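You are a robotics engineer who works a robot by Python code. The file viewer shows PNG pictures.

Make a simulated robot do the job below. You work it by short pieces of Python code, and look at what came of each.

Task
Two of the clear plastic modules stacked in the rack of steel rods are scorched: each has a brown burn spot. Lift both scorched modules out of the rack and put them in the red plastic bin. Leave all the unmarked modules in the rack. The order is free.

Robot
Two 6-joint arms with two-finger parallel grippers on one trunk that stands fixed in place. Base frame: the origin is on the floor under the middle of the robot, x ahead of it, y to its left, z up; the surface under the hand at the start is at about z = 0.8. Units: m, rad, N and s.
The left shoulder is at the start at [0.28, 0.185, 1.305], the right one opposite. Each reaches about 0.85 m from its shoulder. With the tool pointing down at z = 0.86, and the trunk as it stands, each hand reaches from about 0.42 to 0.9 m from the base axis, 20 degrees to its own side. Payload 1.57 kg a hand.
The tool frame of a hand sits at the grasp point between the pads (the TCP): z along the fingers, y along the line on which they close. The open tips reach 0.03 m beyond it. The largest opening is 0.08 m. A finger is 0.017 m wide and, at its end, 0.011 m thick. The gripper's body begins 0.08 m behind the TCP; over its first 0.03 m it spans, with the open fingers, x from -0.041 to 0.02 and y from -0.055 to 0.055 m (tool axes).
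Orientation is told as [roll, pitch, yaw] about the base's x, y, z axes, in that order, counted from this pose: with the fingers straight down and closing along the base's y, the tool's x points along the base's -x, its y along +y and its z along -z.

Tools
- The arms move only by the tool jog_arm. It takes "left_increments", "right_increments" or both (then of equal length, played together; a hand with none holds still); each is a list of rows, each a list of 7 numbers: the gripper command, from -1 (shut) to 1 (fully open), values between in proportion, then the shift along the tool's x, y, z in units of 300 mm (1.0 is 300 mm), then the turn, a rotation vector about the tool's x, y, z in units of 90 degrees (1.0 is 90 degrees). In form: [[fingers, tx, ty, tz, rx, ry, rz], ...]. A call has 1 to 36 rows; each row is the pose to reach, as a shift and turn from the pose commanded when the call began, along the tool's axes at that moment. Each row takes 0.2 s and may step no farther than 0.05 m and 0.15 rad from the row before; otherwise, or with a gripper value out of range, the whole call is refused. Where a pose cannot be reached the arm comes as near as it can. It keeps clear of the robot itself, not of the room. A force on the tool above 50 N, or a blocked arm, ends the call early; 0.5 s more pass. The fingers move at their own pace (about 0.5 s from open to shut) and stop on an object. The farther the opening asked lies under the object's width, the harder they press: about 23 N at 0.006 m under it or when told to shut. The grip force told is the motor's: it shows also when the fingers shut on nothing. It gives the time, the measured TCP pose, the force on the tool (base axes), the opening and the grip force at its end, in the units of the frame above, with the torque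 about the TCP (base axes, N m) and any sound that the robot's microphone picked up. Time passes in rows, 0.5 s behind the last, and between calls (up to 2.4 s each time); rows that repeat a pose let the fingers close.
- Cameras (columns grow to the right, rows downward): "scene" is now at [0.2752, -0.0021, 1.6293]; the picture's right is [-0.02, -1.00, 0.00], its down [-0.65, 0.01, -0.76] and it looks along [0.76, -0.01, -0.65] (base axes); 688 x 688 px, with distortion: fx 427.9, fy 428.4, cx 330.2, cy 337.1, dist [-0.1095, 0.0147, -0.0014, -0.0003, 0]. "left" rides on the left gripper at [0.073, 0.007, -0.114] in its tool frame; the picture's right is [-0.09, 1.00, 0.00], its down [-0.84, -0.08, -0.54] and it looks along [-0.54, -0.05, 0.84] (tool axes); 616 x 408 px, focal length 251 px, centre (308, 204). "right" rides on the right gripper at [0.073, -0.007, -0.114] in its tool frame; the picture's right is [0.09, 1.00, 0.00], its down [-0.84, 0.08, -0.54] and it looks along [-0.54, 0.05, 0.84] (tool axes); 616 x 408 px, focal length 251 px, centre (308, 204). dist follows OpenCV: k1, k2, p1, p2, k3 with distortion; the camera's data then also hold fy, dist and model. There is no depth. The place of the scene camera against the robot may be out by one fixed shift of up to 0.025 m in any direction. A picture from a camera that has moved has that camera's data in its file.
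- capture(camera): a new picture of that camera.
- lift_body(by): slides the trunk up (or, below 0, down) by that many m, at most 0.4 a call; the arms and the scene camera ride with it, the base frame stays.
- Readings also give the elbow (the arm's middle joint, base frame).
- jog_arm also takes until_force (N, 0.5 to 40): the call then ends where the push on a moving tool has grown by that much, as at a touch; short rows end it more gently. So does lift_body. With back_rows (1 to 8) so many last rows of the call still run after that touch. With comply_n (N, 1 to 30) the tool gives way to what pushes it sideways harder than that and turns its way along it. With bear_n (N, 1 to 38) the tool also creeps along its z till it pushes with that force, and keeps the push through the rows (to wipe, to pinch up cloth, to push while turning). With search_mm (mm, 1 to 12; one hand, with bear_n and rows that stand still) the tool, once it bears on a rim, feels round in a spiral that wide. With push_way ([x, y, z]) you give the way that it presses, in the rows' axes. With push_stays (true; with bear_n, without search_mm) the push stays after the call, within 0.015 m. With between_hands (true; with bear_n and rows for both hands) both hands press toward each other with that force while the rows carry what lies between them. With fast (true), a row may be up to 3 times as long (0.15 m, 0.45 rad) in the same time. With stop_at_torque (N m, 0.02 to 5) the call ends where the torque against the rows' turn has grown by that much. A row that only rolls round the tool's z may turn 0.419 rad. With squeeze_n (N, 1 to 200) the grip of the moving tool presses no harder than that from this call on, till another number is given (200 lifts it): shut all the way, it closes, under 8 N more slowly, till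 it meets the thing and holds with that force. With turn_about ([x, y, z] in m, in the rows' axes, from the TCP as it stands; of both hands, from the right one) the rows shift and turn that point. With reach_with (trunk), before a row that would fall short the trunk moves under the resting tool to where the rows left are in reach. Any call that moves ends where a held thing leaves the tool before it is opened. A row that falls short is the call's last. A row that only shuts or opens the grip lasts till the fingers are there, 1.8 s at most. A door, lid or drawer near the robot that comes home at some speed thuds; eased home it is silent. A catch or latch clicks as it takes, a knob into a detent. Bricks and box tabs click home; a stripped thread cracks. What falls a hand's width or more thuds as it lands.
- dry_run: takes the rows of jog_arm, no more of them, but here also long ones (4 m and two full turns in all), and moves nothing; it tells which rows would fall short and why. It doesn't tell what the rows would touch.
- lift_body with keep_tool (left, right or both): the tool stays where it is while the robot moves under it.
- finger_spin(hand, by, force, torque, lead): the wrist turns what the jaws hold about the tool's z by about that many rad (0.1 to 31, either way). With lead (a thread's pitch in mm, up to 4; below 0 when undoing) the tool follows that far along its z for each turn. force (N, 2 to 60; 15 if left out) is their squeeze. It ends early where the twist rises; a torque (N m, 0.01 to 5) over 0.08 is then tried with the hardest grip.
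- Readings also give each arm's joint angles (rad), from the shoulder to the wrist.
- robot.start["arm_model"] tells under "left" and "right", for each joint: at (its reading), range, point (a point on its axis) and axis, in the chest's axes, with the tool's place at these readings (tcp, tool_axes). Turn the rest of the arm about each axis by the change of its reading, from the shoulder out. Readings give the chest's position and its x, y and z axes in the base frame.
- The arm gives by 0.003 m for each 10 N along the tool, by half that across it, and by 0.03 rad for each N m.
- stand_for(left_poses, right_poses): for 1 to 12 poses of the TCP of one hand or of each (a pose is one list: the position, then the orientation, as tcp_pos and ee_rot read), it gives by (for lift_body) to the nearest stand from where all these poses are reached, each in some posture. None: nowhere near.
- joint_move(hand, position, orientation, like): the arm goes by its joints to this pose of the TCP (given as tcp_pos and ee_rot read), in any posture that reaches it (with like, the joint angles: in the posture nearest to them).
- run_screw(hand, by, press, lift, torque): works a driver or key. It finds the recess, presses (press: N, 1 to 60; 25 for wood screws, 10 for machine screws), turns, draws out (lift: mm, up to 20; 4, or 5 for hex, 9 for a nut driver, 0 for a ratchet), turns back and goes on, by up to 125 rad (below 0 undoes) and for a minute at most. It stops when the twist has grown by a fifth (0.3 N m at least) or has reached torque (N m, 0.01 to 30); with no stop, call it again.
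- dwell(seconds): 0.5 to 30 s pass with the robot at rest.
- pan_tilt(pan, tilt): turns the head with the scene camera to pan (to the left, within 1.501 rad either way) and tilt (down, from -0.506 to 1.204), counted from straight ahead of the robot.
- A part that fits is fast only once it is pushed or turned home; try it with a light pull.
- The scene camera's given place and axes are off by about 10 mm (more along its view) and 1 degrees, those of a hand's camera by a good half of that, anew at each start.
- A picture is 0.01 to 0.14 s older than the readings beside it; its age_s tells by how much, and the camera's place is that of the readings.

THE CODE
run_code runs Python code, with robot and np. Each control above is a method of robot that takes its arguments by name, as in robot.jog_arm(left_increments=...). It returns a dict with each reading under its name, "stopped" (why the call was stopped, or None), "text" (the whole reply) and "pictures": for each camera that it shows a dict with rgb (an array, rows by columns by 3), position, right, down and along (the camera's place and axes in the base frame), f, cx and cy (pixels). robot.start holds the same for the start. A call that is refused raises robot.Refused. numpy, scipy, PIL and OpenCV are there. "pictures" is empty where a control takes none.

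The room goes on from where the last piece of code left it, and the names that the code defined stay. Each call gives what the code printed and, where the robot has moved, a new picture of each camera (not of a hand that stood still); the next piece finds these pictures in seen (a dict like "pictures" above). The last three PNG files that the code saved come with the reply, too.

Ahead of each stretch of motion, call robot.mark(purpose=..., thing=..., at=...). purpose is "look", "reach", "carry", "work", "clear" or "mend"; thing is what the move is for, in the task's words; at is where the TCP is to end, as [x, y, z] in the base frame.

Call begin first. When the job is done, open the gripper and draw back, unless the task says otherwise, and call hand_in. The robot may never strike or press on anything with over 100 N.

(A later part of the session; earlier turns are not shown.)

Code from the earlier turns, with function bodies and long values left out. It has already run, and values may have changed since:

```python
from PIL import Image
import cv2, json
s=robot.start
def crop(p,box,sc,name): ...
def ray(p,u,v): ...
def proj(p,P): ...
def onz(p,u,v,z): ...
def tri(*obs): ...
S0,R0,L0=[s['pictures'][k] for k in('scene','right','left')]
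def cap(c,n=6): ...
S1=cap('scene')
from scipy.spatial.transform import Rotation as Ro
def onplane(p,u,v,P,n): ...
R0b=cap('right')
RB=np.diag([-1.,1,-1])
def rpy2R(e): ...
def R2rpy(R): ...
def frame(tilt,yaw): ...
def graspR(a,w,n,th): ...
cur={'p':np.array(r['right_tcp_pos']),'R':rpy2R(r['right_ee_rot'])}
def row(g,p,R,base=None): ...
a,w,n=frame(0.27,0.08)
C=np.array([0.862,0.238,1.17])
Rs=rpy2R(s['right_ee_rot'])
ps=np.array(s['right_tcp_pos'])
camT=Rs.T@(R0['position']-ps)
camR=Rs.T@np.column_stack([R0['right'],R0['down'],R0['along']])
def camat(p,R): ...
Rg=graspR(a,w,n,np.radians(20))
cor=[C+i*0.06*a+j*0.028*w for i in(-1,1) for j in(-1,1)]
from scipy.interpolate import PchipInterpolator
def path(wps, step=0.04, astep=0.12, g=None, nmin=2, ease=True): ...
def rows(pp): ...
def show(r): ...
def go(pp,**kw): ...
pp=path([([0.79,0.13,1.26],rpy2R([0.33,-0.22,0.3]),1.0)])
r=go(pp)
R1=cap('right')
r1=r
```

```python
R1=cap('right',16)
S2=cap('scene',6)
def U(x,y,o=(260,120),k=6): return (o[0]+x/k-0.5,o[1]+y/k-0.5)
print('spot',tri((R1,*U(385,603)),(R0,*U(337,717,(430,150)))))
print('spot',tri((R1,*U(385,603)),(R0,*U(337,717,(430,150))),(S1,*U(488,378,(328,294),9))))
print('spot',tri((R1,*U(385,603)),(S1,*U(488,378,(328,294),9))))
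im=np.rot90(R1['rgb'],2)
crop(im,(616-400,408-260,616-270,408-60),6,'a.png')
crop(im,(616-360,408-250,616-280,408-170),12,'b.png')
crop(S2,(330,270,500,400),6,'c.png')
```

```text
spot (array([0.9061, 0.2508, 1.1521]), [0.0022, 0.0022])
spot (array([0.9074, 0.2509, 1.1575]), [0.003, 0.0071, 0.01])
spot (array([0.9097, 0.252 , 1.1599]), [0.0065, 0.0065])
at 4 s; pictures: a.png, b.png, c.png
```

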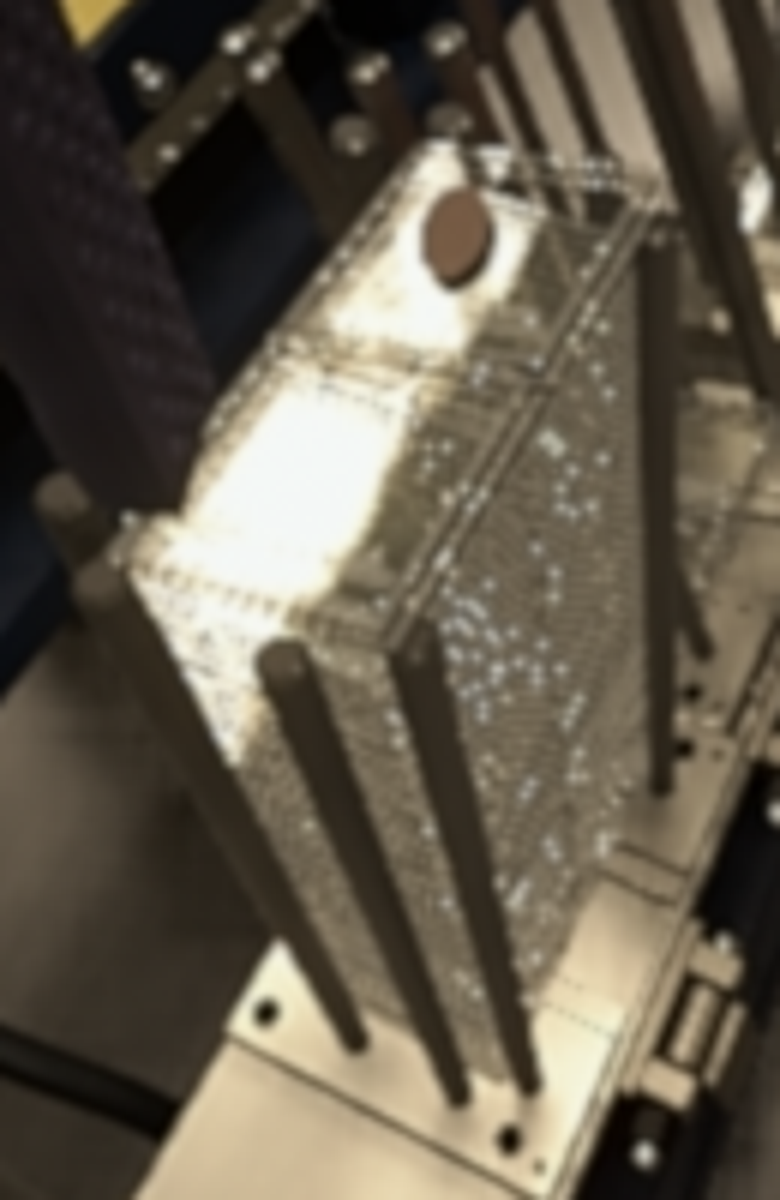

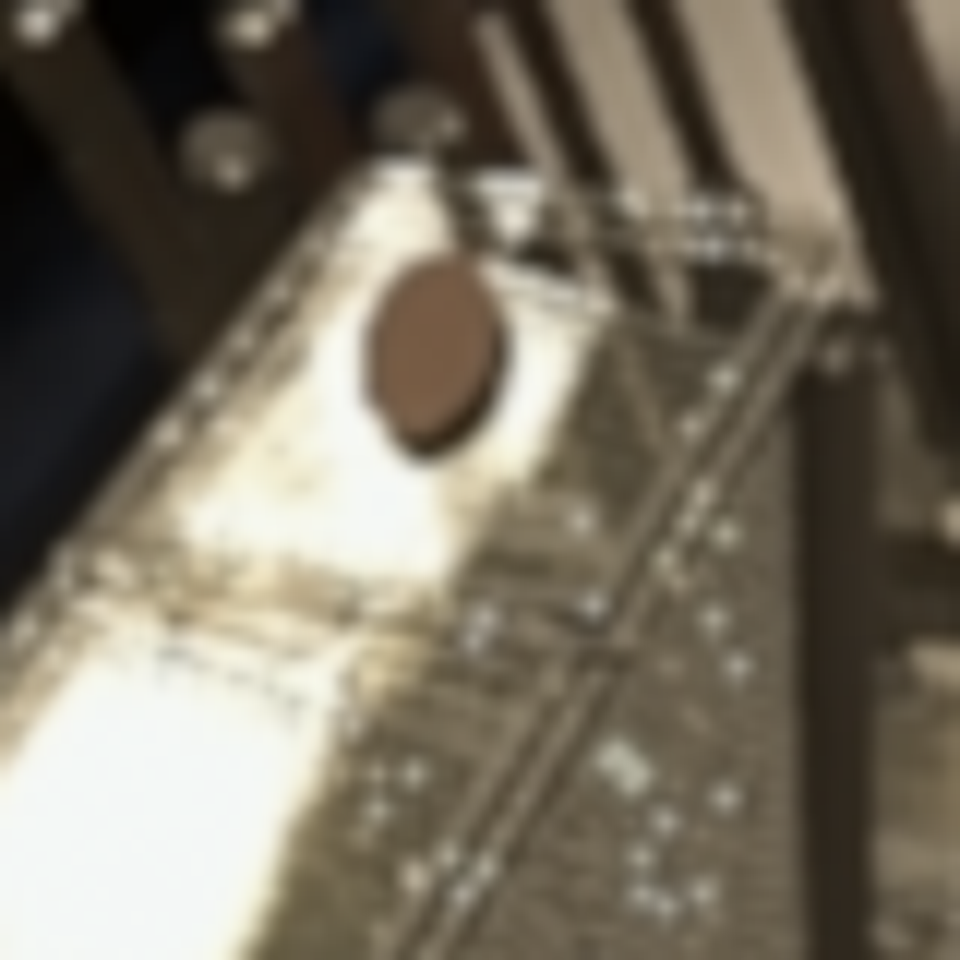

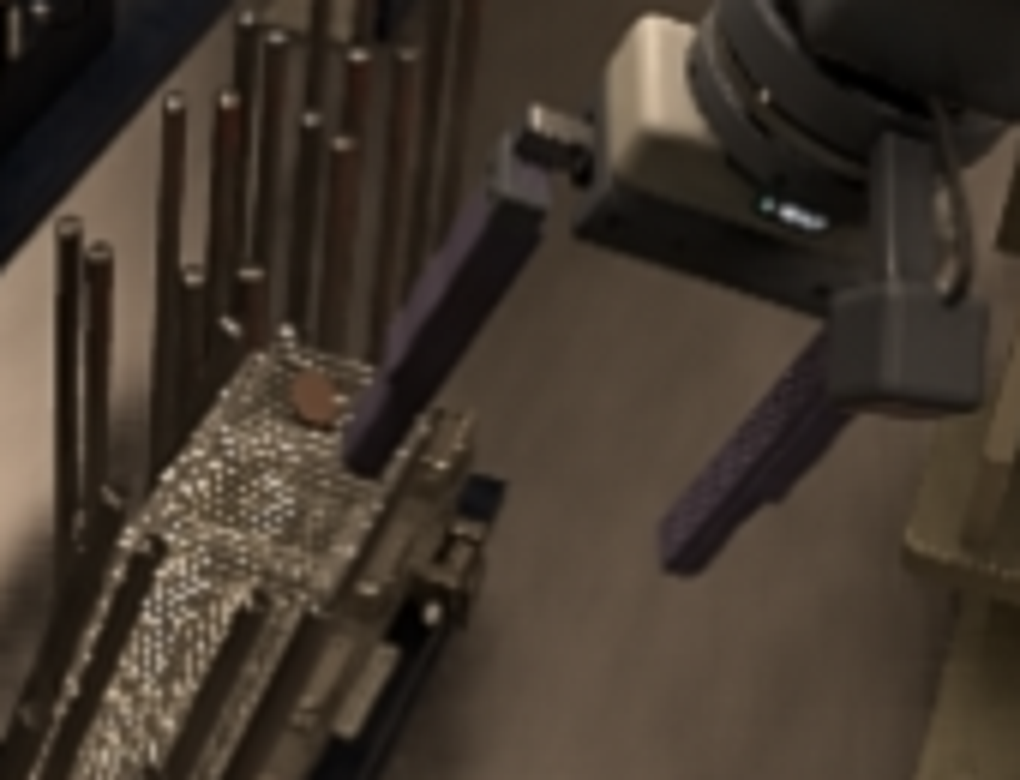

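```python
A1=lambda x,y:(R1,399.5-x/6,259.5-y/6)
A0=lambda x,y:(R0,429.5+x/6,149.5+y/6)
F={'holeL':((266,1012),(355,198)),'holeR':((509,1139),(167,163)),'bLE':((357,1045),(287,193)),'bRE':((460,1098),(207,180)),'bRS':((528,1090),(162,195)),'bRF':((660,788),(82,360)),
'tRE':((282,660),(402,510)),'tRS':((415,655),(335,522)),'tLS':((60,495),(558,575)),'tLE':((100,580),(517,520)),'tLF':((352,135),(412,772)),'tRF':((660,232),(215,725)),'cNL':((125,535),(530,540)),'cFL':((430,140),(370,772)),'cFR':((655,180),(235,755))}
X={}
for k,(u1,u0) in F.items():
    X[k],e=tri(A1(*u1),A0(*u0)); print(k,X[k],e)
for k in('RE','RS','LE','RF'):
    d=X['t'+k]-X['b'+k]; print(k,d/np.linalg.norm(d),np.linalg.norm(d))
d=X['bRF']-X['bRS'];print(d/np.linalg.norm(d),np.linalg.norm(d))
d=X['holeL']-X['holeR'];print(d/np.linalg.norm(d),np.linalg.norm(d))
```

```text
holeL [0.7934 0.3491 0.9212] [0.0018, 0.0018]
holeR [0.7939 0.2687 0.8976] [0.0013, 0.0013]
bLE [0.7961 0.3184 0.9166] [0.0008, 0.0008]
bRE [0.7962 0.2833 0.9089] [0.001, 0.001]
bRS [0.8053 0.2641 0.9102] [0.0008, 0.0008]
bRF [0.9135 0.2746 0.8918] [0.0001, 0.0001]
tRE [0.8008 0.2224 1.1553] [0.0022, 0.0022]
tRS [0.8084 0.201  1.1546] [0.0008, 0.0008]
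tLS [0.8027 0.2573 1.185 ] [0.0029, 0.0029]
tLE [0.8052 0.2699 1.1531] [0.0041, 0.0041]
tLF [0.856  0.2099 1.2237] [0.0028, 0.0028]
tRF [0.9038 0.196  1.1622] [0.0017, 0.0017]
cNL [0.8264 0.2968 1.1345] [0.0014, 0.0014]
cFL [0.8793 0.2188 1.2034] [0.0019, 0.0019]
cFR [0.8927 0.1853 1.1863] [0.0012, 0.0012]
RE [ 0.0181 -0.2399  0.9706] 0.253856120666806
RS [ 0.0123 -0.25    0.9682] 0.2524333179277253
LE [ 0.0377 -0.2008  0.9789] 0.24159327391299623
RF [-0.0344 -0.279   0.9597] 0.2817591347232596
[ 0.9814  0.0952 -0.1669] 0.11025447836709397
[-0.006   0.9595  0.2816] 0.08379361550858161
at 4 s; pictures: none, as the robot has not moved
```

```python
for s0,s1 in [((142.4,289.5),(340.8,307)),((148.6,291),(346,311))]:
    print(tri((S0,*s0),(S1,*s1)))
    o,d=ray(S1,*s1)
    for x in (0.85,0.9,0.95,1.0,1.05,1.1):
        q=o+d*(x-o[0])/d[0]; u,v=proj(R1,q); u0,v0=proj(R0,q)
        print(q,'R1crop',round((399.5-u)*6),round((259.5-v)*6),'R0crop',round((u0-429.5)*6),round((v0-149.5)*6),'S0',proj(S0,q))
```

```text
(array([1.1438, 0.4449, 1.0488]), [0.0013, 0.0013])
[0.85   0.3129 1.2481] R1crop -153 29 R0crop 802 847 S0 [130.5692 287.67  ]
[0.9    0.3353 1.2145] R1crop 34 22 R0crop 688 864 S0 [133.3571 287.8442]
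[0.95   0.3576 1.1808] R1crop 162 18 R0crop 596 877 S0 [135.7342 287.993 ]
[1.     0.38   1.1472] R1crop 255 15 R0crop 520 888 S0 [137.785  288.1215]
[1.05   0.4024 1.1135] R1crop 327 12 R0crop 457 898 S0 [139.5723 288.2337]
[1.1    0.4248 1.0799] R1crop 383 10 R0crop 403 906 S0 [141.1438 288.3324]
(array([1.1224, 0.4201, 1.0568]), [0.0, 0.0])
[0.85   0.3028 1.2427] R1crop -100 55 R0crop 756 830 S0 [137.427 290.324]
[0.9    0.3243 1.2085] R1crop 81 46 R0crop 645 847 S0 [140.2046 290.4967]
[0.95   0.3459 1.1744] R1crop 206 39 R0crop 555 861 S0 [142.5727 290.6441]
[1.     0.3674 1.1403] R1crop 297 34 R0crop 481 873 S0 [144.6156 290.7714]
[1.05   0.3889 1.1062] R1crop 366 30 R0crop 419 882 S0 [146.396  290.8825]
[1.1    0.4105 1.0721] R1crop 420 27 R0crop 366 890 S0 [147.9613 290.9802]
at 4 s; pictures: none, as the robot has not moved
```

```python
a,w,n=frame(0.262,0.02)
C=np.array([0.862,0.243,1.155])
Rg=graspR(a,w,n,np.radians(20))
p=C-0.035*a+0.075*n
pp=path([(p,Rg,1.0)],step=0.03,astep=0.09)
print(len(pp),p,robot.dry_run(right_increments=rows(pp))['text'])
robot.mark(purpose="reach",thing="top scorched module",at=list(map(float,p)))
r=go(pp)
R2=cap('right',16);r2=r;S3=cap('scene',8)
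im=np.rot90(R2['rgb'],2)
crop(im,(616-380,408-240,616-240,408-60),6,'a.png')
crop(S3,(320,270,460,400),7,'c.png')
```

```text
6 [0.8274 0.2229 1.2274] every row is in reach
stopped None | tcp [0.8275, 0.2225, 1.2267] [0.275, -0.338, -0.073] F [-0.6, 0.2, -0.3] M [-0.04, -0.02, 0.0] w 0.08 gf 0.0 q [-0.642, 0.993, 0.0, 0.778, -0.005, 0.935, 0.67]
   clock: 6.1
   right joints allow a turn about the tool's z of: [2.269, -3.665]
at 6 s; pictures: scene, right, a.png, c.png
```

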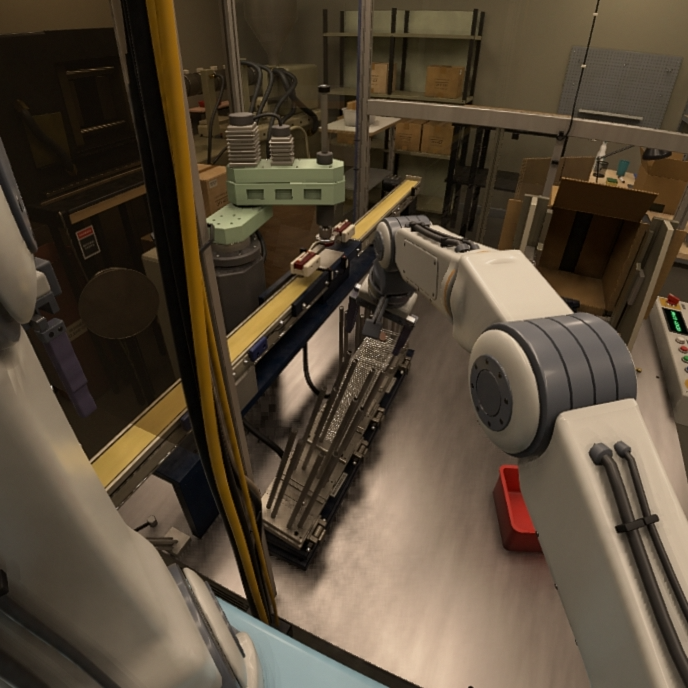

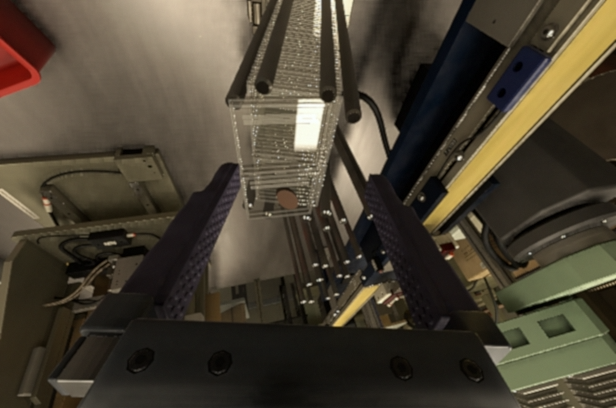

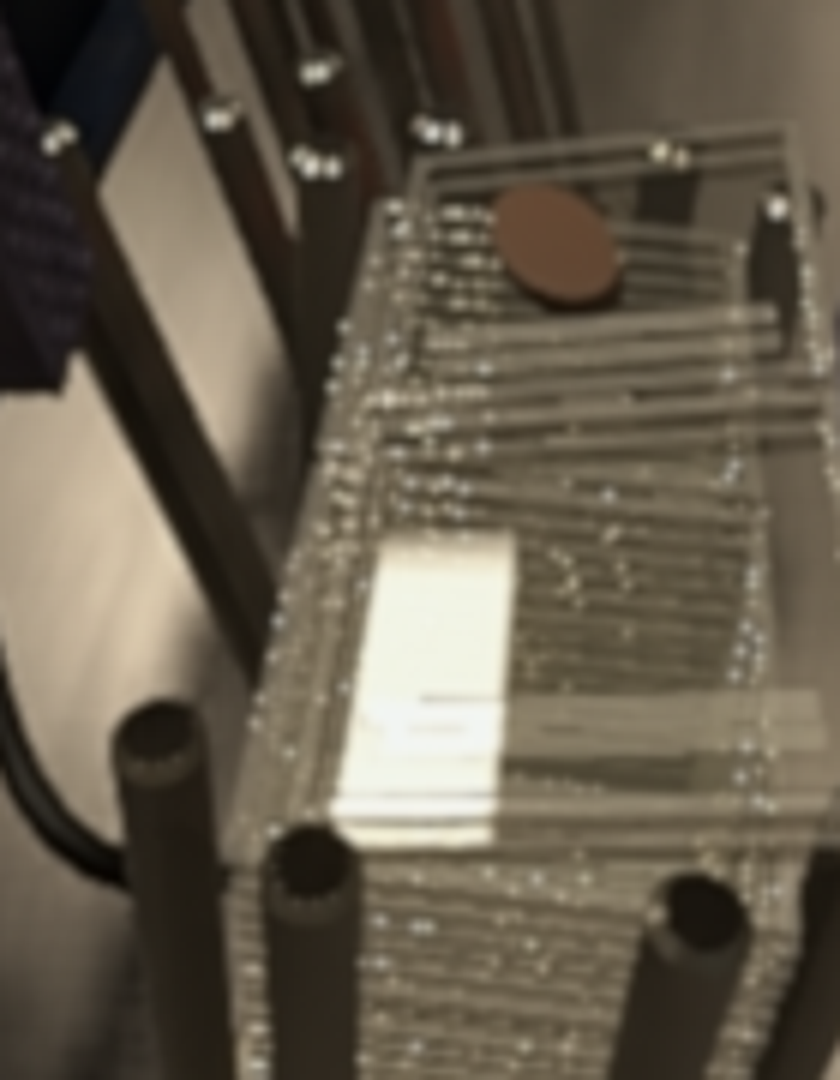

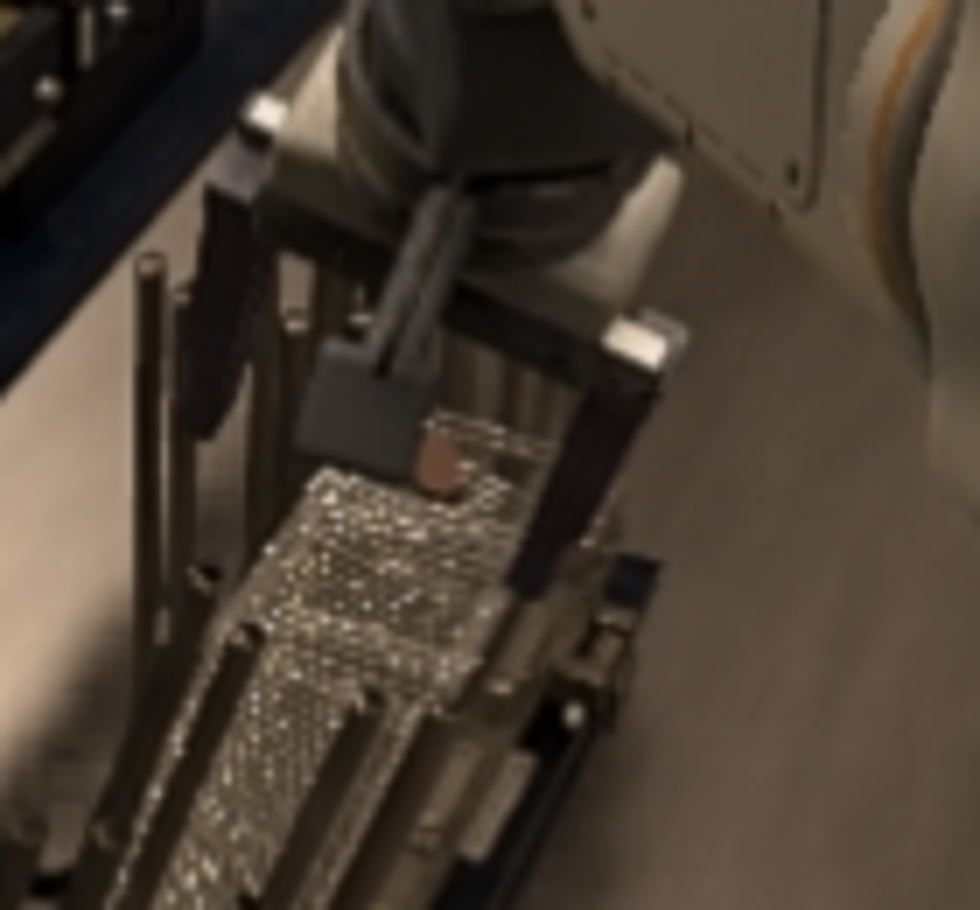

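```python
def enh(p,box,sc,name,rot=False,gam=0.7):
    im=p['rgb'][box[1]:box[3],box[0]:box[2]].astype(np.float32)/255
    im=cv2.resize(im,None,fx=sc,fy=sc,interpolation=cv2.INTER_CUBIC).clip(0,1)**gam
    if rot: im=im[::-1,::-1]
    Image.fromarray((im*255).astype(np.uint8)).save(name)
enh(R1,(215,150,345,320),6,'a.png',True)
enh(R2,(215,0,375,240),5,'b.png',True)
enh(R2,(230,150,340,240),10,'c.png',True)
```

```text
at 6 s; pictures: a.png, b.png, c.png
```

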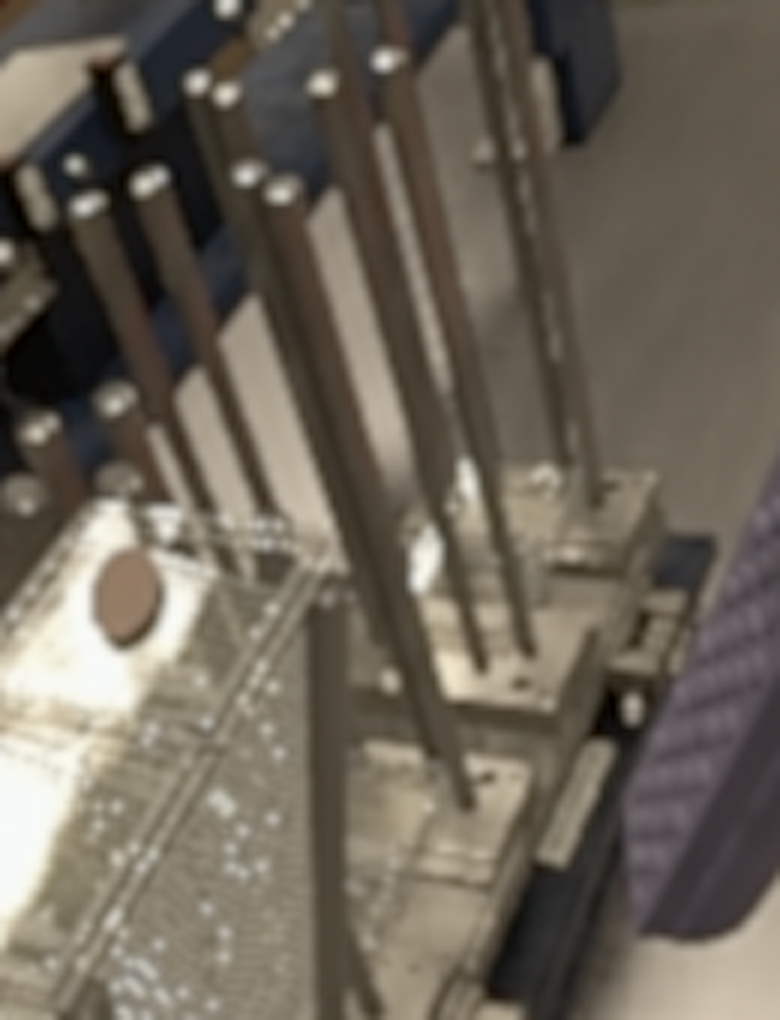

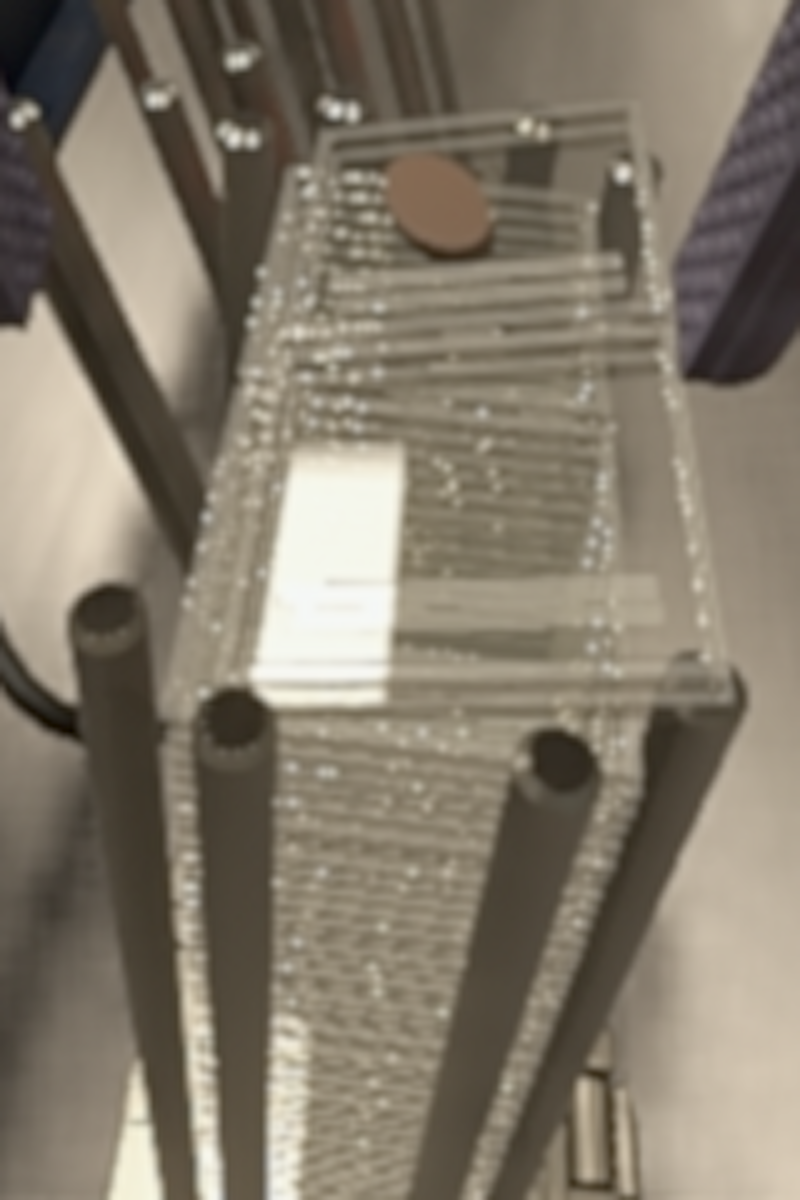

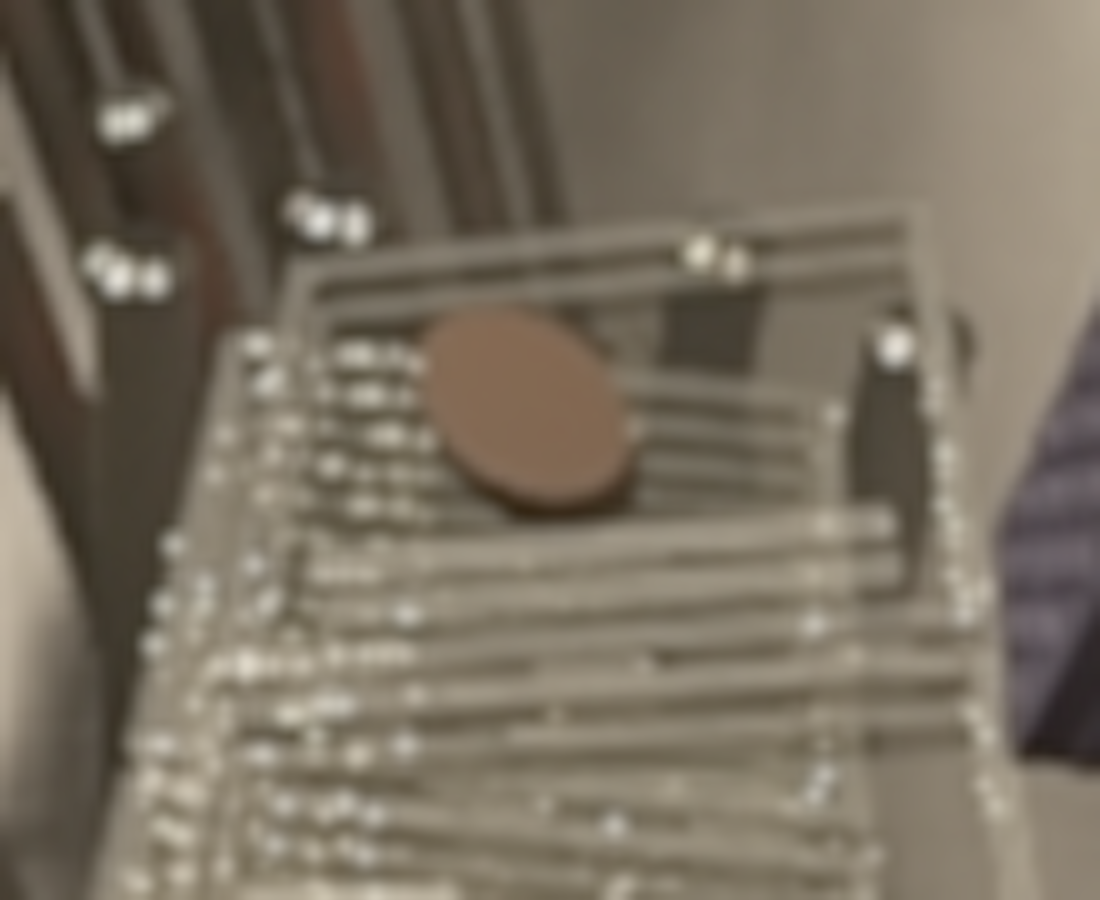

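```python
B2=lambda x,y:(R2,374.5-x/5,239.5-y/5)
F2={'spot':((457,236),(437,202)),'tLS':((60,492),(108,606)),'tLE':((100,575),(235,715)),'tRE':((282,660),(560,757)),'tRS':((415,652),(710,680)),'tRF':((660,230),(632,172)),'tLF':((352,133),(240,135)),'tLEF':((448,118),(340,108)),
'cFL':((430,140),(322,128)),'cFR':((655,180),(637,100)),'cNR':((392,635),(735,680)),'cNL':((135,545),(225,680))}
Y={}
for k,(u1,u2) in F2.items():
    Y[k],e=tri(A1(*u1),B2(*u2)); print(k,Y[k],e)
enh(R1,(290,140,400,250),10,'a.png',True,1.0)
enh(R2,(220,75,365,165),8,'b.png',True,1.0)
```

```text
spot [0.8773 0.2207 1.1846] [0.0003, 0.0003]
tLS [0.8006 0.2538 1.192 ] [0.0001, 0.0001]
tLE [0.7899 0.238  1.1879] [0.0004, 0.0004]
tRE [0.7897 0.2053 1.1782] [0.0, 0.0]
tRS [0.8003 0.1891 1.1729] [0.0008, 0.0008]
tRF [0.8965 0.1901 1.172 ] [0.0001, 0.0001]
tLF [0.8975 0.2559 1.1898] [0.0006, 0.0006]
tLEF [0.9084 0.2399 1.1857] [0.0007, 0.0007]
cFL [0.9043 0.243  1.1839] [0.0001, 0.0001]
cFR [0.8967 0.1878 1.1853] [0.0008, 0.0008]
cNR [0.7961 0.187  1.1819] [0.0004, 0.0004]
cNL [0.7995 0.2431 1.1807] [0.0012, 0.0012]
at 6 s; pictures: a.png, b.png
```

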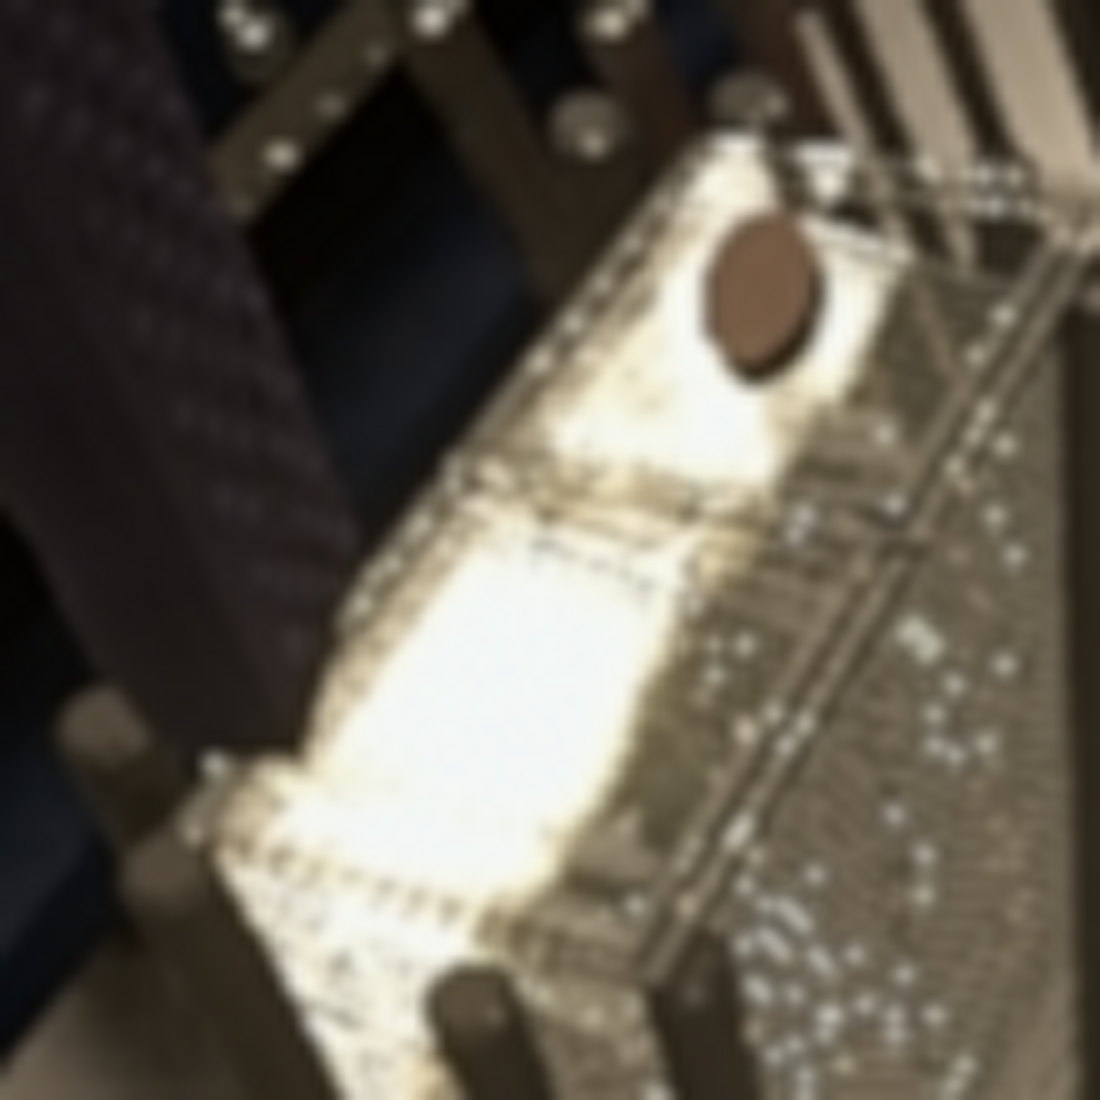

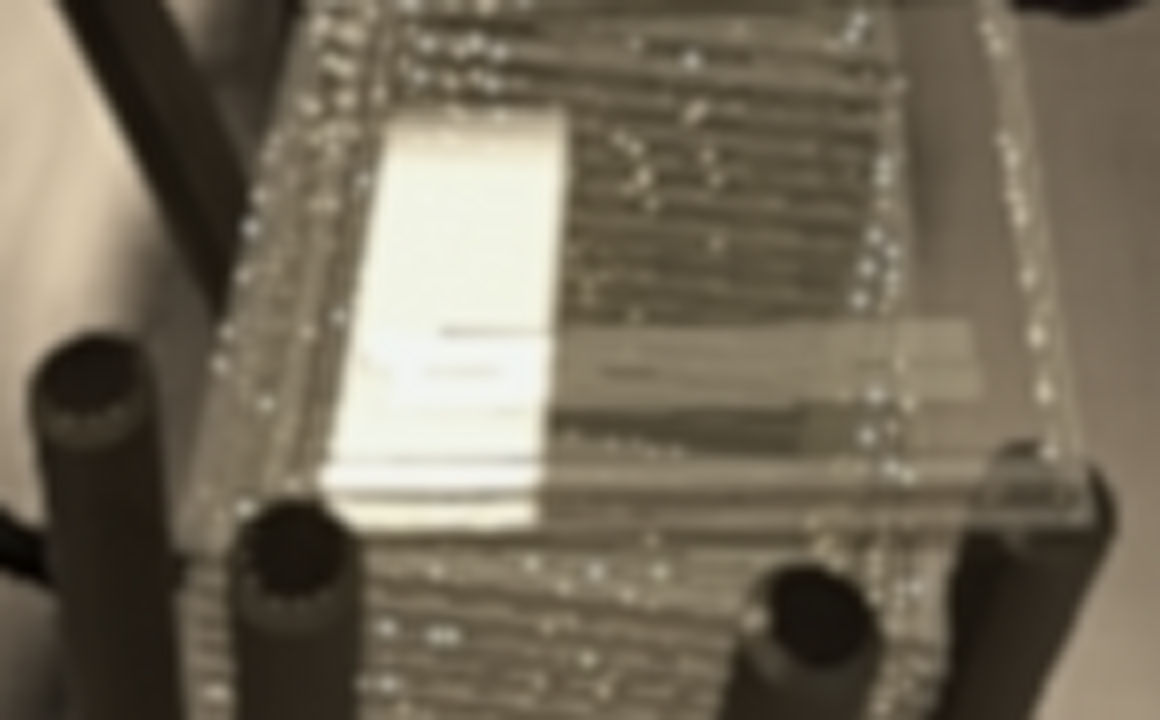

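```python
def totool(p): # camera dict in the tool frame
    return dict(position=camT,right=camR[:,0],down=camR[:,1],along=camR[:,2],f=251.,cx=308.,cy=204.)
CT=totool(0)
def draw(p,box,sc,name,pts=(),lines=(),cam=None,gam=0.7,rot=False):
    cam=cam or p
    im=p['rgb'][box[1]:box[3],box[0]:box[2]].astype(np.float32)/255
    im=(cv2.resize(im,None,fx=sc,fy=sc,interpolation=cv2.INTER_CUBIC).clip(0,1)**gam*255).astype(np.uint8).copy()
    f=lambda q:tuple(int(round(x)) for x in (proj(cam,q)-np.array(box[:2])+0.5)*sc)
    for q in pts: cv2.circle(im,f(q),3,(0,255,0),-1)
    for q1,q2 in lines: cv2.line(im,f(q1),f(q2),(255,0,0),1)
    if rot: im=im[::-1,::-1]
    Image.fromarray(im).save(name)
tips=[np.array([x,sg*y,0.03]) for x in(-.0085,.0085) for y in(.04,.051) for sg in(-1,1)]
for t in tips: print(t,proj(CT,t))
draw(R0b,(190,145,270,225),12,'a.png',pts=tips,cam=CT,gam=0.5)
draw(R0b,(345,155,425,235),12,'b.png',pts=tips,cam=CT,gam=0.5)
draw(R0b,(40,150,540,408),2.4,'c.png',pts=tips,cam=CT,gam=0.5)
for R_,r_ in((R0,s),(R1,r1),(R2,r2)):
    Rt=rpy2R(r_['right_ee_rot']);print(Rt.T@(R_['position']-np.array(r_['right_tcp_pos'])),Rt.T@R_['along'])
```

```text
[-0.0085 -0.04    0.03  ] [245.39   183.6706]
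[-0.0085  0.04    0.03  ] [365.9467 193.2954]
[-0.0085 -0.051   0.03  ] [228.3662 182.3115]
[-0.0085  0.051   0.03  ] [382.0892 194.5842]
[ 0.0085 -0.04    0.03  ] [244.1811 159.3887]
[0.0085 0.04   0.03  ] [371.7284 170.1623]
[ 0.0085 -0.051   0.03  ] [226.1422 157.8649]
[0.0085 0.051  0.03  ] [388.7805 171.6027]
[ 0.0725 -0.0062 -0.1151] [-0.5391  0.0485  0.8408]
[ 0.0713 -0.0063 -0.114 ] [-0.5395  0.0483  0.8406]
[ 0.0728 -0.0069 -0.1146] [-0.5412  0.0515  0.8393]
at 6 s; pictures: a.png, b.png, c.png
```

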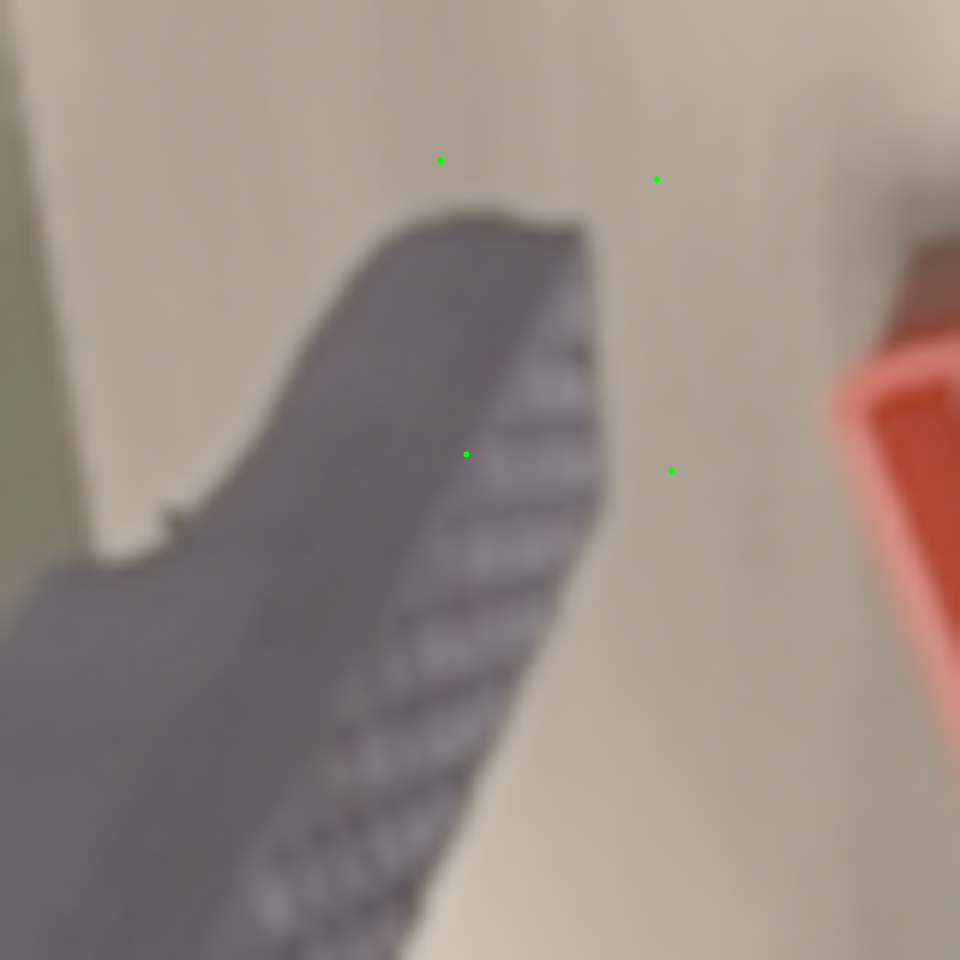

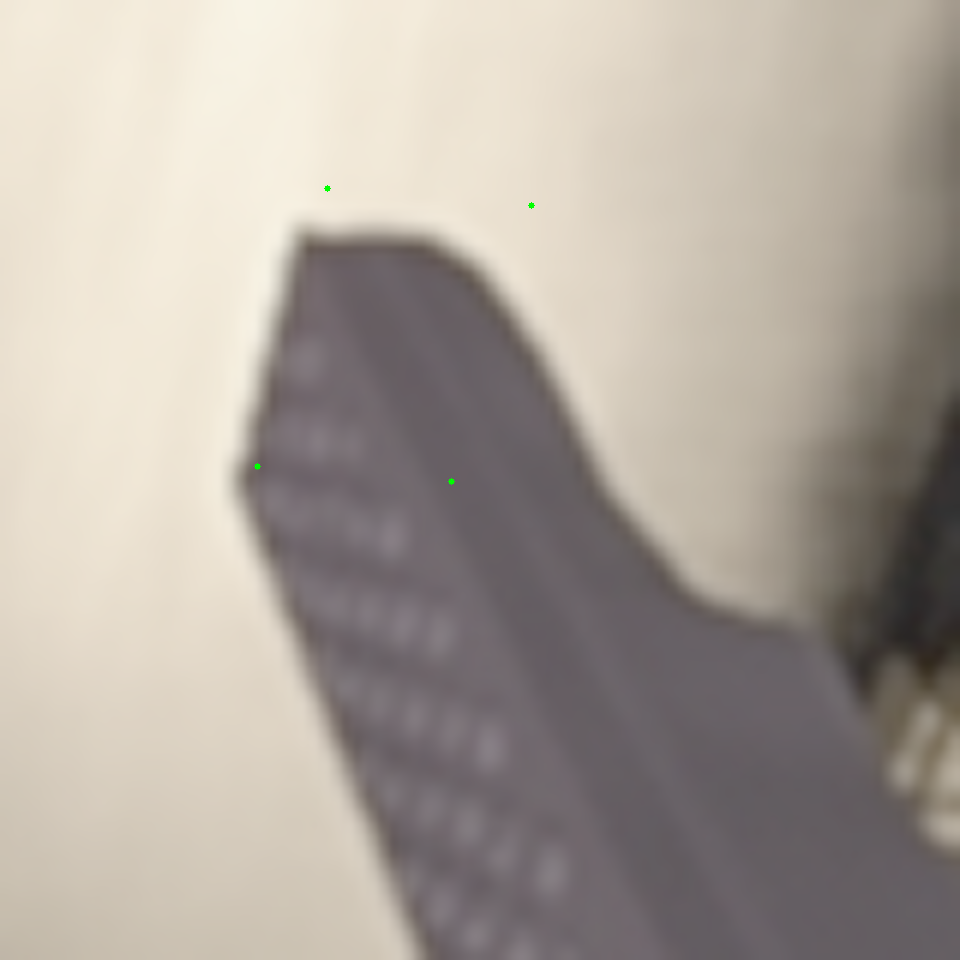

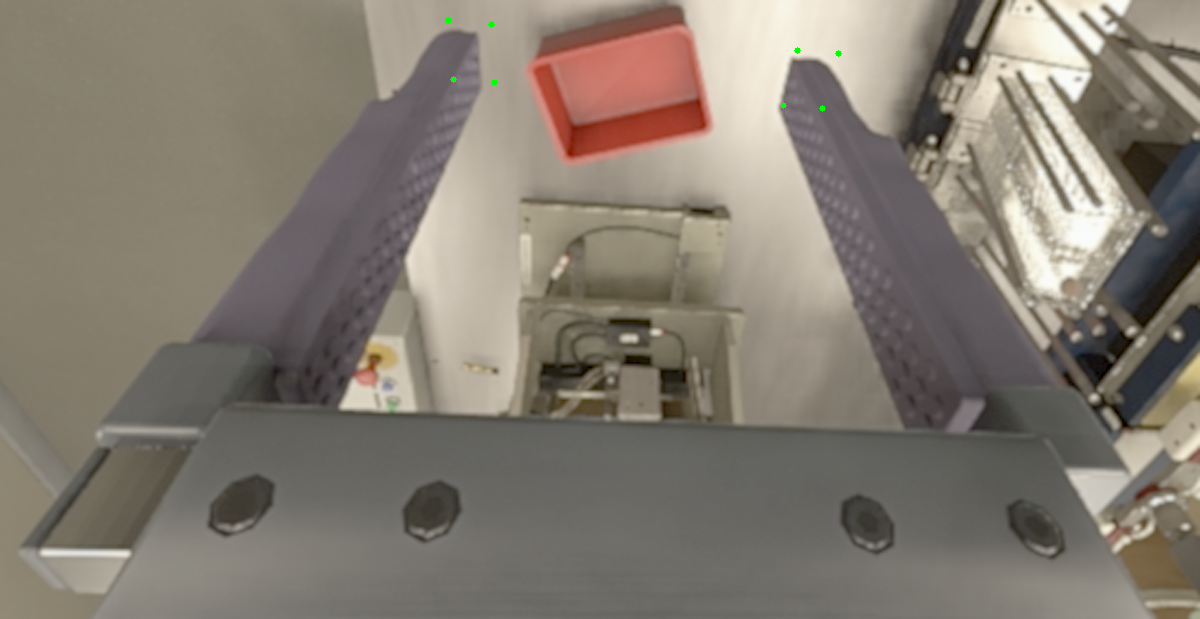

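```python
from scipy.optimize import least_squares
def corr(p,x):
    M=np.column_stack([p['right'],p['down'],p['along']]); q=dict(p)
    q['position']=p['position']+M@x[:3]; M2=M@Ro.from_rotvec(x[3:6]).as_matrix()
    q['right'],q['down'],q['along']=M2.T; return q
# nominal mount
camT=np.array([0.0728,-0.0067,-0.1143])
CT=totool(0)
views={'R0':R0,'R1':R1,'R2':R2,'S0':S0,'S1':S1,'S2':S2,'S3':S3,'CT':CT}
obs={}
def add(k,v,u): obs.setdefault(k,[]).append((v,np.array(u[-2:],float)))
for k,(u1,u2) in F2.items(): add(k,'R1',A1(*u1));add(k,'R2',B2(*u2))
for k in('holeL','holeR','bLE','bRE','bRS','bRF'): add(k,'R1',A1(*F[k][0]));add(k,'R0',A0(*F[k][1]))
for k in('tRE','tRS','tLS'): add(k,'R0',A0(*F[k][1]))
add('spot','R0',A0(337,717))
C0=lambda x,y:(139.5+x/9,269.5+y/9); C1=lambda x,y:(327.5+x/9,293.5+y/9); D0=lambda x,y:(89.5+x/3.5,199.5+y/3.5); D1=lambda x,y:(249.5+x/4,239.5+y/4)
add('spot','S0',C0(455,323));add('spot','S1',C1(488,378))
add('tRE','S0',C0(438,648));add('tLE','S0',C0(254,612));add('tLEF','S0',C0(395,238));add('tLF','S0',C0(310,255));add('tLS','S0',C0(180,565))
add('tRE','S1',C1(398,675));add('tLE','S1',C1(243,600));add('tLEF','S1',C1(448,285));add('tLF','S1',C1(362,272));add('tLS','S1',C1(183,525))
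add('holeL','S0',D0(212,801));add('holeR','S0',D0(352,822))
add('h1','S0',(375,593.5));add('h1','R0',(340,49));add('h2','S0',(579.5,578));add('h2','R0',(181.5,32.5))
add('h3','S0',D0(108,1122));add('h3','R0',(399.5+517/4,69.5+152/4));add('h4','S0',D0(273,1145));add('h4','R0',(399.5+366/4,69.5+133/4));add('h4','S1',D1(185,1173))
fing=[([.0085,-.04,.03],(238.3,163.0)),([-.0085,-.04,.03],(240.1,186.6)),([.0085,.04,.03],(369.3,173.7)),([-.0085,.04,.03],(364.3,194.5))]
scr=[((39.5+241/2.4,149.5+505/2.4),(39.5+1036/2.4,149.5+528/2.4)),((39.5+432/2.4,149.5+511/2.4),(39.5+867/2.4,149.5+524/2.4))]
keys=list(obs)
X0=np.array([tri(*[(views[v],*u) for v,u in obs[k]])[0] for k in keys])
def cams(x):
    c={v:corr(views[v],x[:6] if v[0] in'RC' else x[6:12]) for v in views}
    for i,v in enumerate(('R0','R1','R2','S0')): c[v]=corr(c[v],x[12+6*i:18+6*i])
    return c
def res(x,verbose=False):
    c=cams(x); e=[x[:3]/.004,x[3:6]/.009,x[6:9]/.015,x[9:12]/.017]
    for i in range(3): e+= [x[12+6*i:15+6*i]/.0005,x[15+6*i:18+6*i]/.002]
    e+=[x[30:33]/.003,x[33:36]/.003]
    fw,fz=x[36],x[37]; e+=[[fw/.001,fz/.001]]
    for P,u in fing: e.append((proj(c['CT'],np.array(P)+[np.sign(P[0])*fw,0,fz])-u)/0.7)
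    for i,(ua,ub) in enumerate(scr):
        P=np.array([x[38],x[40+i],x[39]]); e+=[(proj(c['CT'],P*[1,-1,1])-ua)/1.0,(proj(c['CT'],P)-ub)/1.0]
    e.append([(x[38]-.02)/.002,(x[39]+.09)/.01])
    for k,P in zip(keys,x[42:].reshape(-1,3)):
        for v,u in obs[k]:
            d=proj(c[v],P)-u; e.append(d/(1.5 if k[0]=='c' else 0.6))
            if verbose and np.abs(d).max()>1: print(k,v,d)
    return np.concatenate([np.ravel(i) for i in e])
x0=np.r_[np.zeros(38),.02,-.09,.04,.02,X0.ravel()]
sol=least_squares(res,x0,loss='soft_l1',x_scale=0.001);xs=sol.x
res(xs,True);print(sol.cost,xs[:12],xs[36:42])
cov=np.linalg.inv(sol.jac.T@sol.jac);sd=np.sqrt(np.diag(cov));print(sd[:6])
Z=dict(zip(keys,xs[42:].reshape(-1,3)))
for i,k in enumerate(keys):print(k,Z[k],sd[42+3*i:45+3*i])
CC=cams(xs);print(CC['CT']['position'],[proj(CC['CT'],P)-u for P,u in fing])
```

```text
tLS S0 [-0.1497 -1.0599]
tRS R1 [0.0525 1.8728]
cFR R1 [0.1943 1.1743]
cNL R1 [ 0.0677 -1.8255]
19.368338102735883 [ 0.001  -0.0016  0.0025 -0.0043  0.0099  0.0099  0.0149  0.0004 -0.0162
 -0.0109  0.0012  0.0059] [-0.0006 -0.0008  0.0203 -0.0874  0.0324  0.0177]
[0.0003 0.0012 0.0014 0.0047 0.0025 0.003 ]
spot [0.8781 0.2244 1.1837] [0.0021 0.0011 0.0021]
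tLS [0.8014 0.2575 1.1907] [0.0016 0.0015 0.0023]
tLE [0.7902 0.2414 1.1868] [0.0013 0.0012 0.0021]
tRE [0.7903 0.2091 1.1769] [0.0012 0.0009 0.002 ]
tRS [0.8012 0.1931 1.1719] [0.0012 0.0008 0.002 ]
tRF [0.8975 0.1941 1.1699] [0.0022 0.001  0.0022]
tLF [0.8981 0.2594 1.1887] [0.0027 0.0015 0.0023]
tLEF [0.9092 0.2438 1.1842] [0.0028 0.0014 0.0023]
cFL [0.9053 0.2469 1.1826] [0.0048 0.0025 0.0037]
cFR [0.898  0.1917 1.1834] [0.0038 0.0015 0.0032]
cNR [0.7964 0.1907 1.1801] [0.0017 0.001  0.0028]
cNL [0.7994 0.2466 1.1793] [0.0023 0.0021 0.0037]
holeL [0.7884 0.3412 0.9455] [0.0026 0.0032 0.0046]
holeR [0.7881 0.2631 0.925 ] [0.0026 0.0026 0.0047]
bLE [0.7905 0.3105 0.9424] [0.003  0.0053 0.008 ]
bRE [0.7907 0.2778 0.9338] [0.0028 0.0044 0.0074]
bRS [0.7994 0.2594 0.9348] [0.0029 0.0041 0.0073]
bRF [0.8987 0.2649 0.9249] [0.0053 0.0056 0.0097]
h1 [ 0.5166 -0.0988  0.8008] [0.0029 0.002  0.0113]
h2 [ 0.5169 -0.4898  0.8033] [0.0037 0.0079 0.0173]
h3 [0.5914 0.3396 0.9465] [0.0023 0.0043 0.006 ]
h4 [0.5919 0.2622 0.9245] [0.0024 0.0034 0.0061]
[ 0.0729 -0.0057 -0.1113] [array([ 0.6885, -1.1156]), array([ 0.5167, -0.0876]), array([-0.0987, -2.0003]), array([-0.7726,  0.5816])]
at 6 s; pictures: none, as the robot has not moved
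```

```python
c2=CC['R2'];c1=CC['R1']
def topview(p,cam,z,x=(0.78,0.92),y=(0.17,0.275),k=7000,gam=0.9):
    xs_=np.arange(x[1],x[0],-1/k);ys_=np.arange(y[1],y[0],-1/k)
    Xg,Yg=np.meshgrid(xs_,ys_,indexing='ij');D=np.stack([Xg,Yg,np.full_like(Xg,z)],-1)-cam['position']
    zz=D@cam['along'];u=cam['cx']+cam['f']*(D@cam['right'])/zz;v=cam['cy']+cam['f']*(D@cam['down'])/zz
    im=cv2.remap(p['rgb'],u.astype(np.float32),v.astype(np.float32),cv2.INTER_CUBIC)
    im=((im/255.)**gam*255).astype(np.uint8).copy()
    for xx in np.arange(np.ceil(x[0]*100),x[1]*100+.1):
        rr=int((x[1]-xx/100)*k);cv2.line(im,(0,rr),(12,rr),(0,255,0),1);cv2.putText(im,'%d'%xx,(14,rr+4),0,.4,(0,255,0))
    for yy in np.arange(np.ceil(y[0]*100),y[1]*100+.1):
        cc=int((y[1]-yy/100)*k);cv2.line(im,(cc,0),(cc,12),(0,255,0),1);cv2.putText(im,'%d'%yy,(cc-8,24),0,.4,(0,255,0))
    return im
Image.fromarray(np.hstack([topview(R2,c2,1.183),topview(R1,c1,1.183)])).save('a.png')
# outline of top spot
rgb=cv2.resize(R2['rgb'],None,fx=8,fy=8,interpolation=cv2.INTER_CUBIC).astype(float)
m=((rgb[...,0]-rgb[...,1])>18)&(rgb[...,0]>85); m[:180*8]=0;m[215*8:]=0;m[:,:270*8]=0;m[:,305*8:]=0
ct=max(cv2.findContours(m.astype(np.uint8),cv2.RETR_EXTERNAL,cv2.CHAIN_APPROX_NONE)[0],key=len)[::12,0]
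out=np.array([onz(c2,(u+.5)/8-.5,(v+.5)/8-.5,1.1837) for u,v in ct]);print(out.mean(0),np.ptp(out,axis=0))
draw(R2,(265,178,310,218),22,'b.png',pts=list(out-[0,0,.0058]),cam=c2,rot=True,gam=.8)
draw(R1,(303,200,343,240),22,'c.png',pts=list(out-[0,0,.0058]),cam=c1,rot=True,gam=.8)
```

```text
[0.8786 0.2245 1.1837] [0.0252 0.0171 0.    ]
at 6 s; pictures: a.png, b.png, c.png
```

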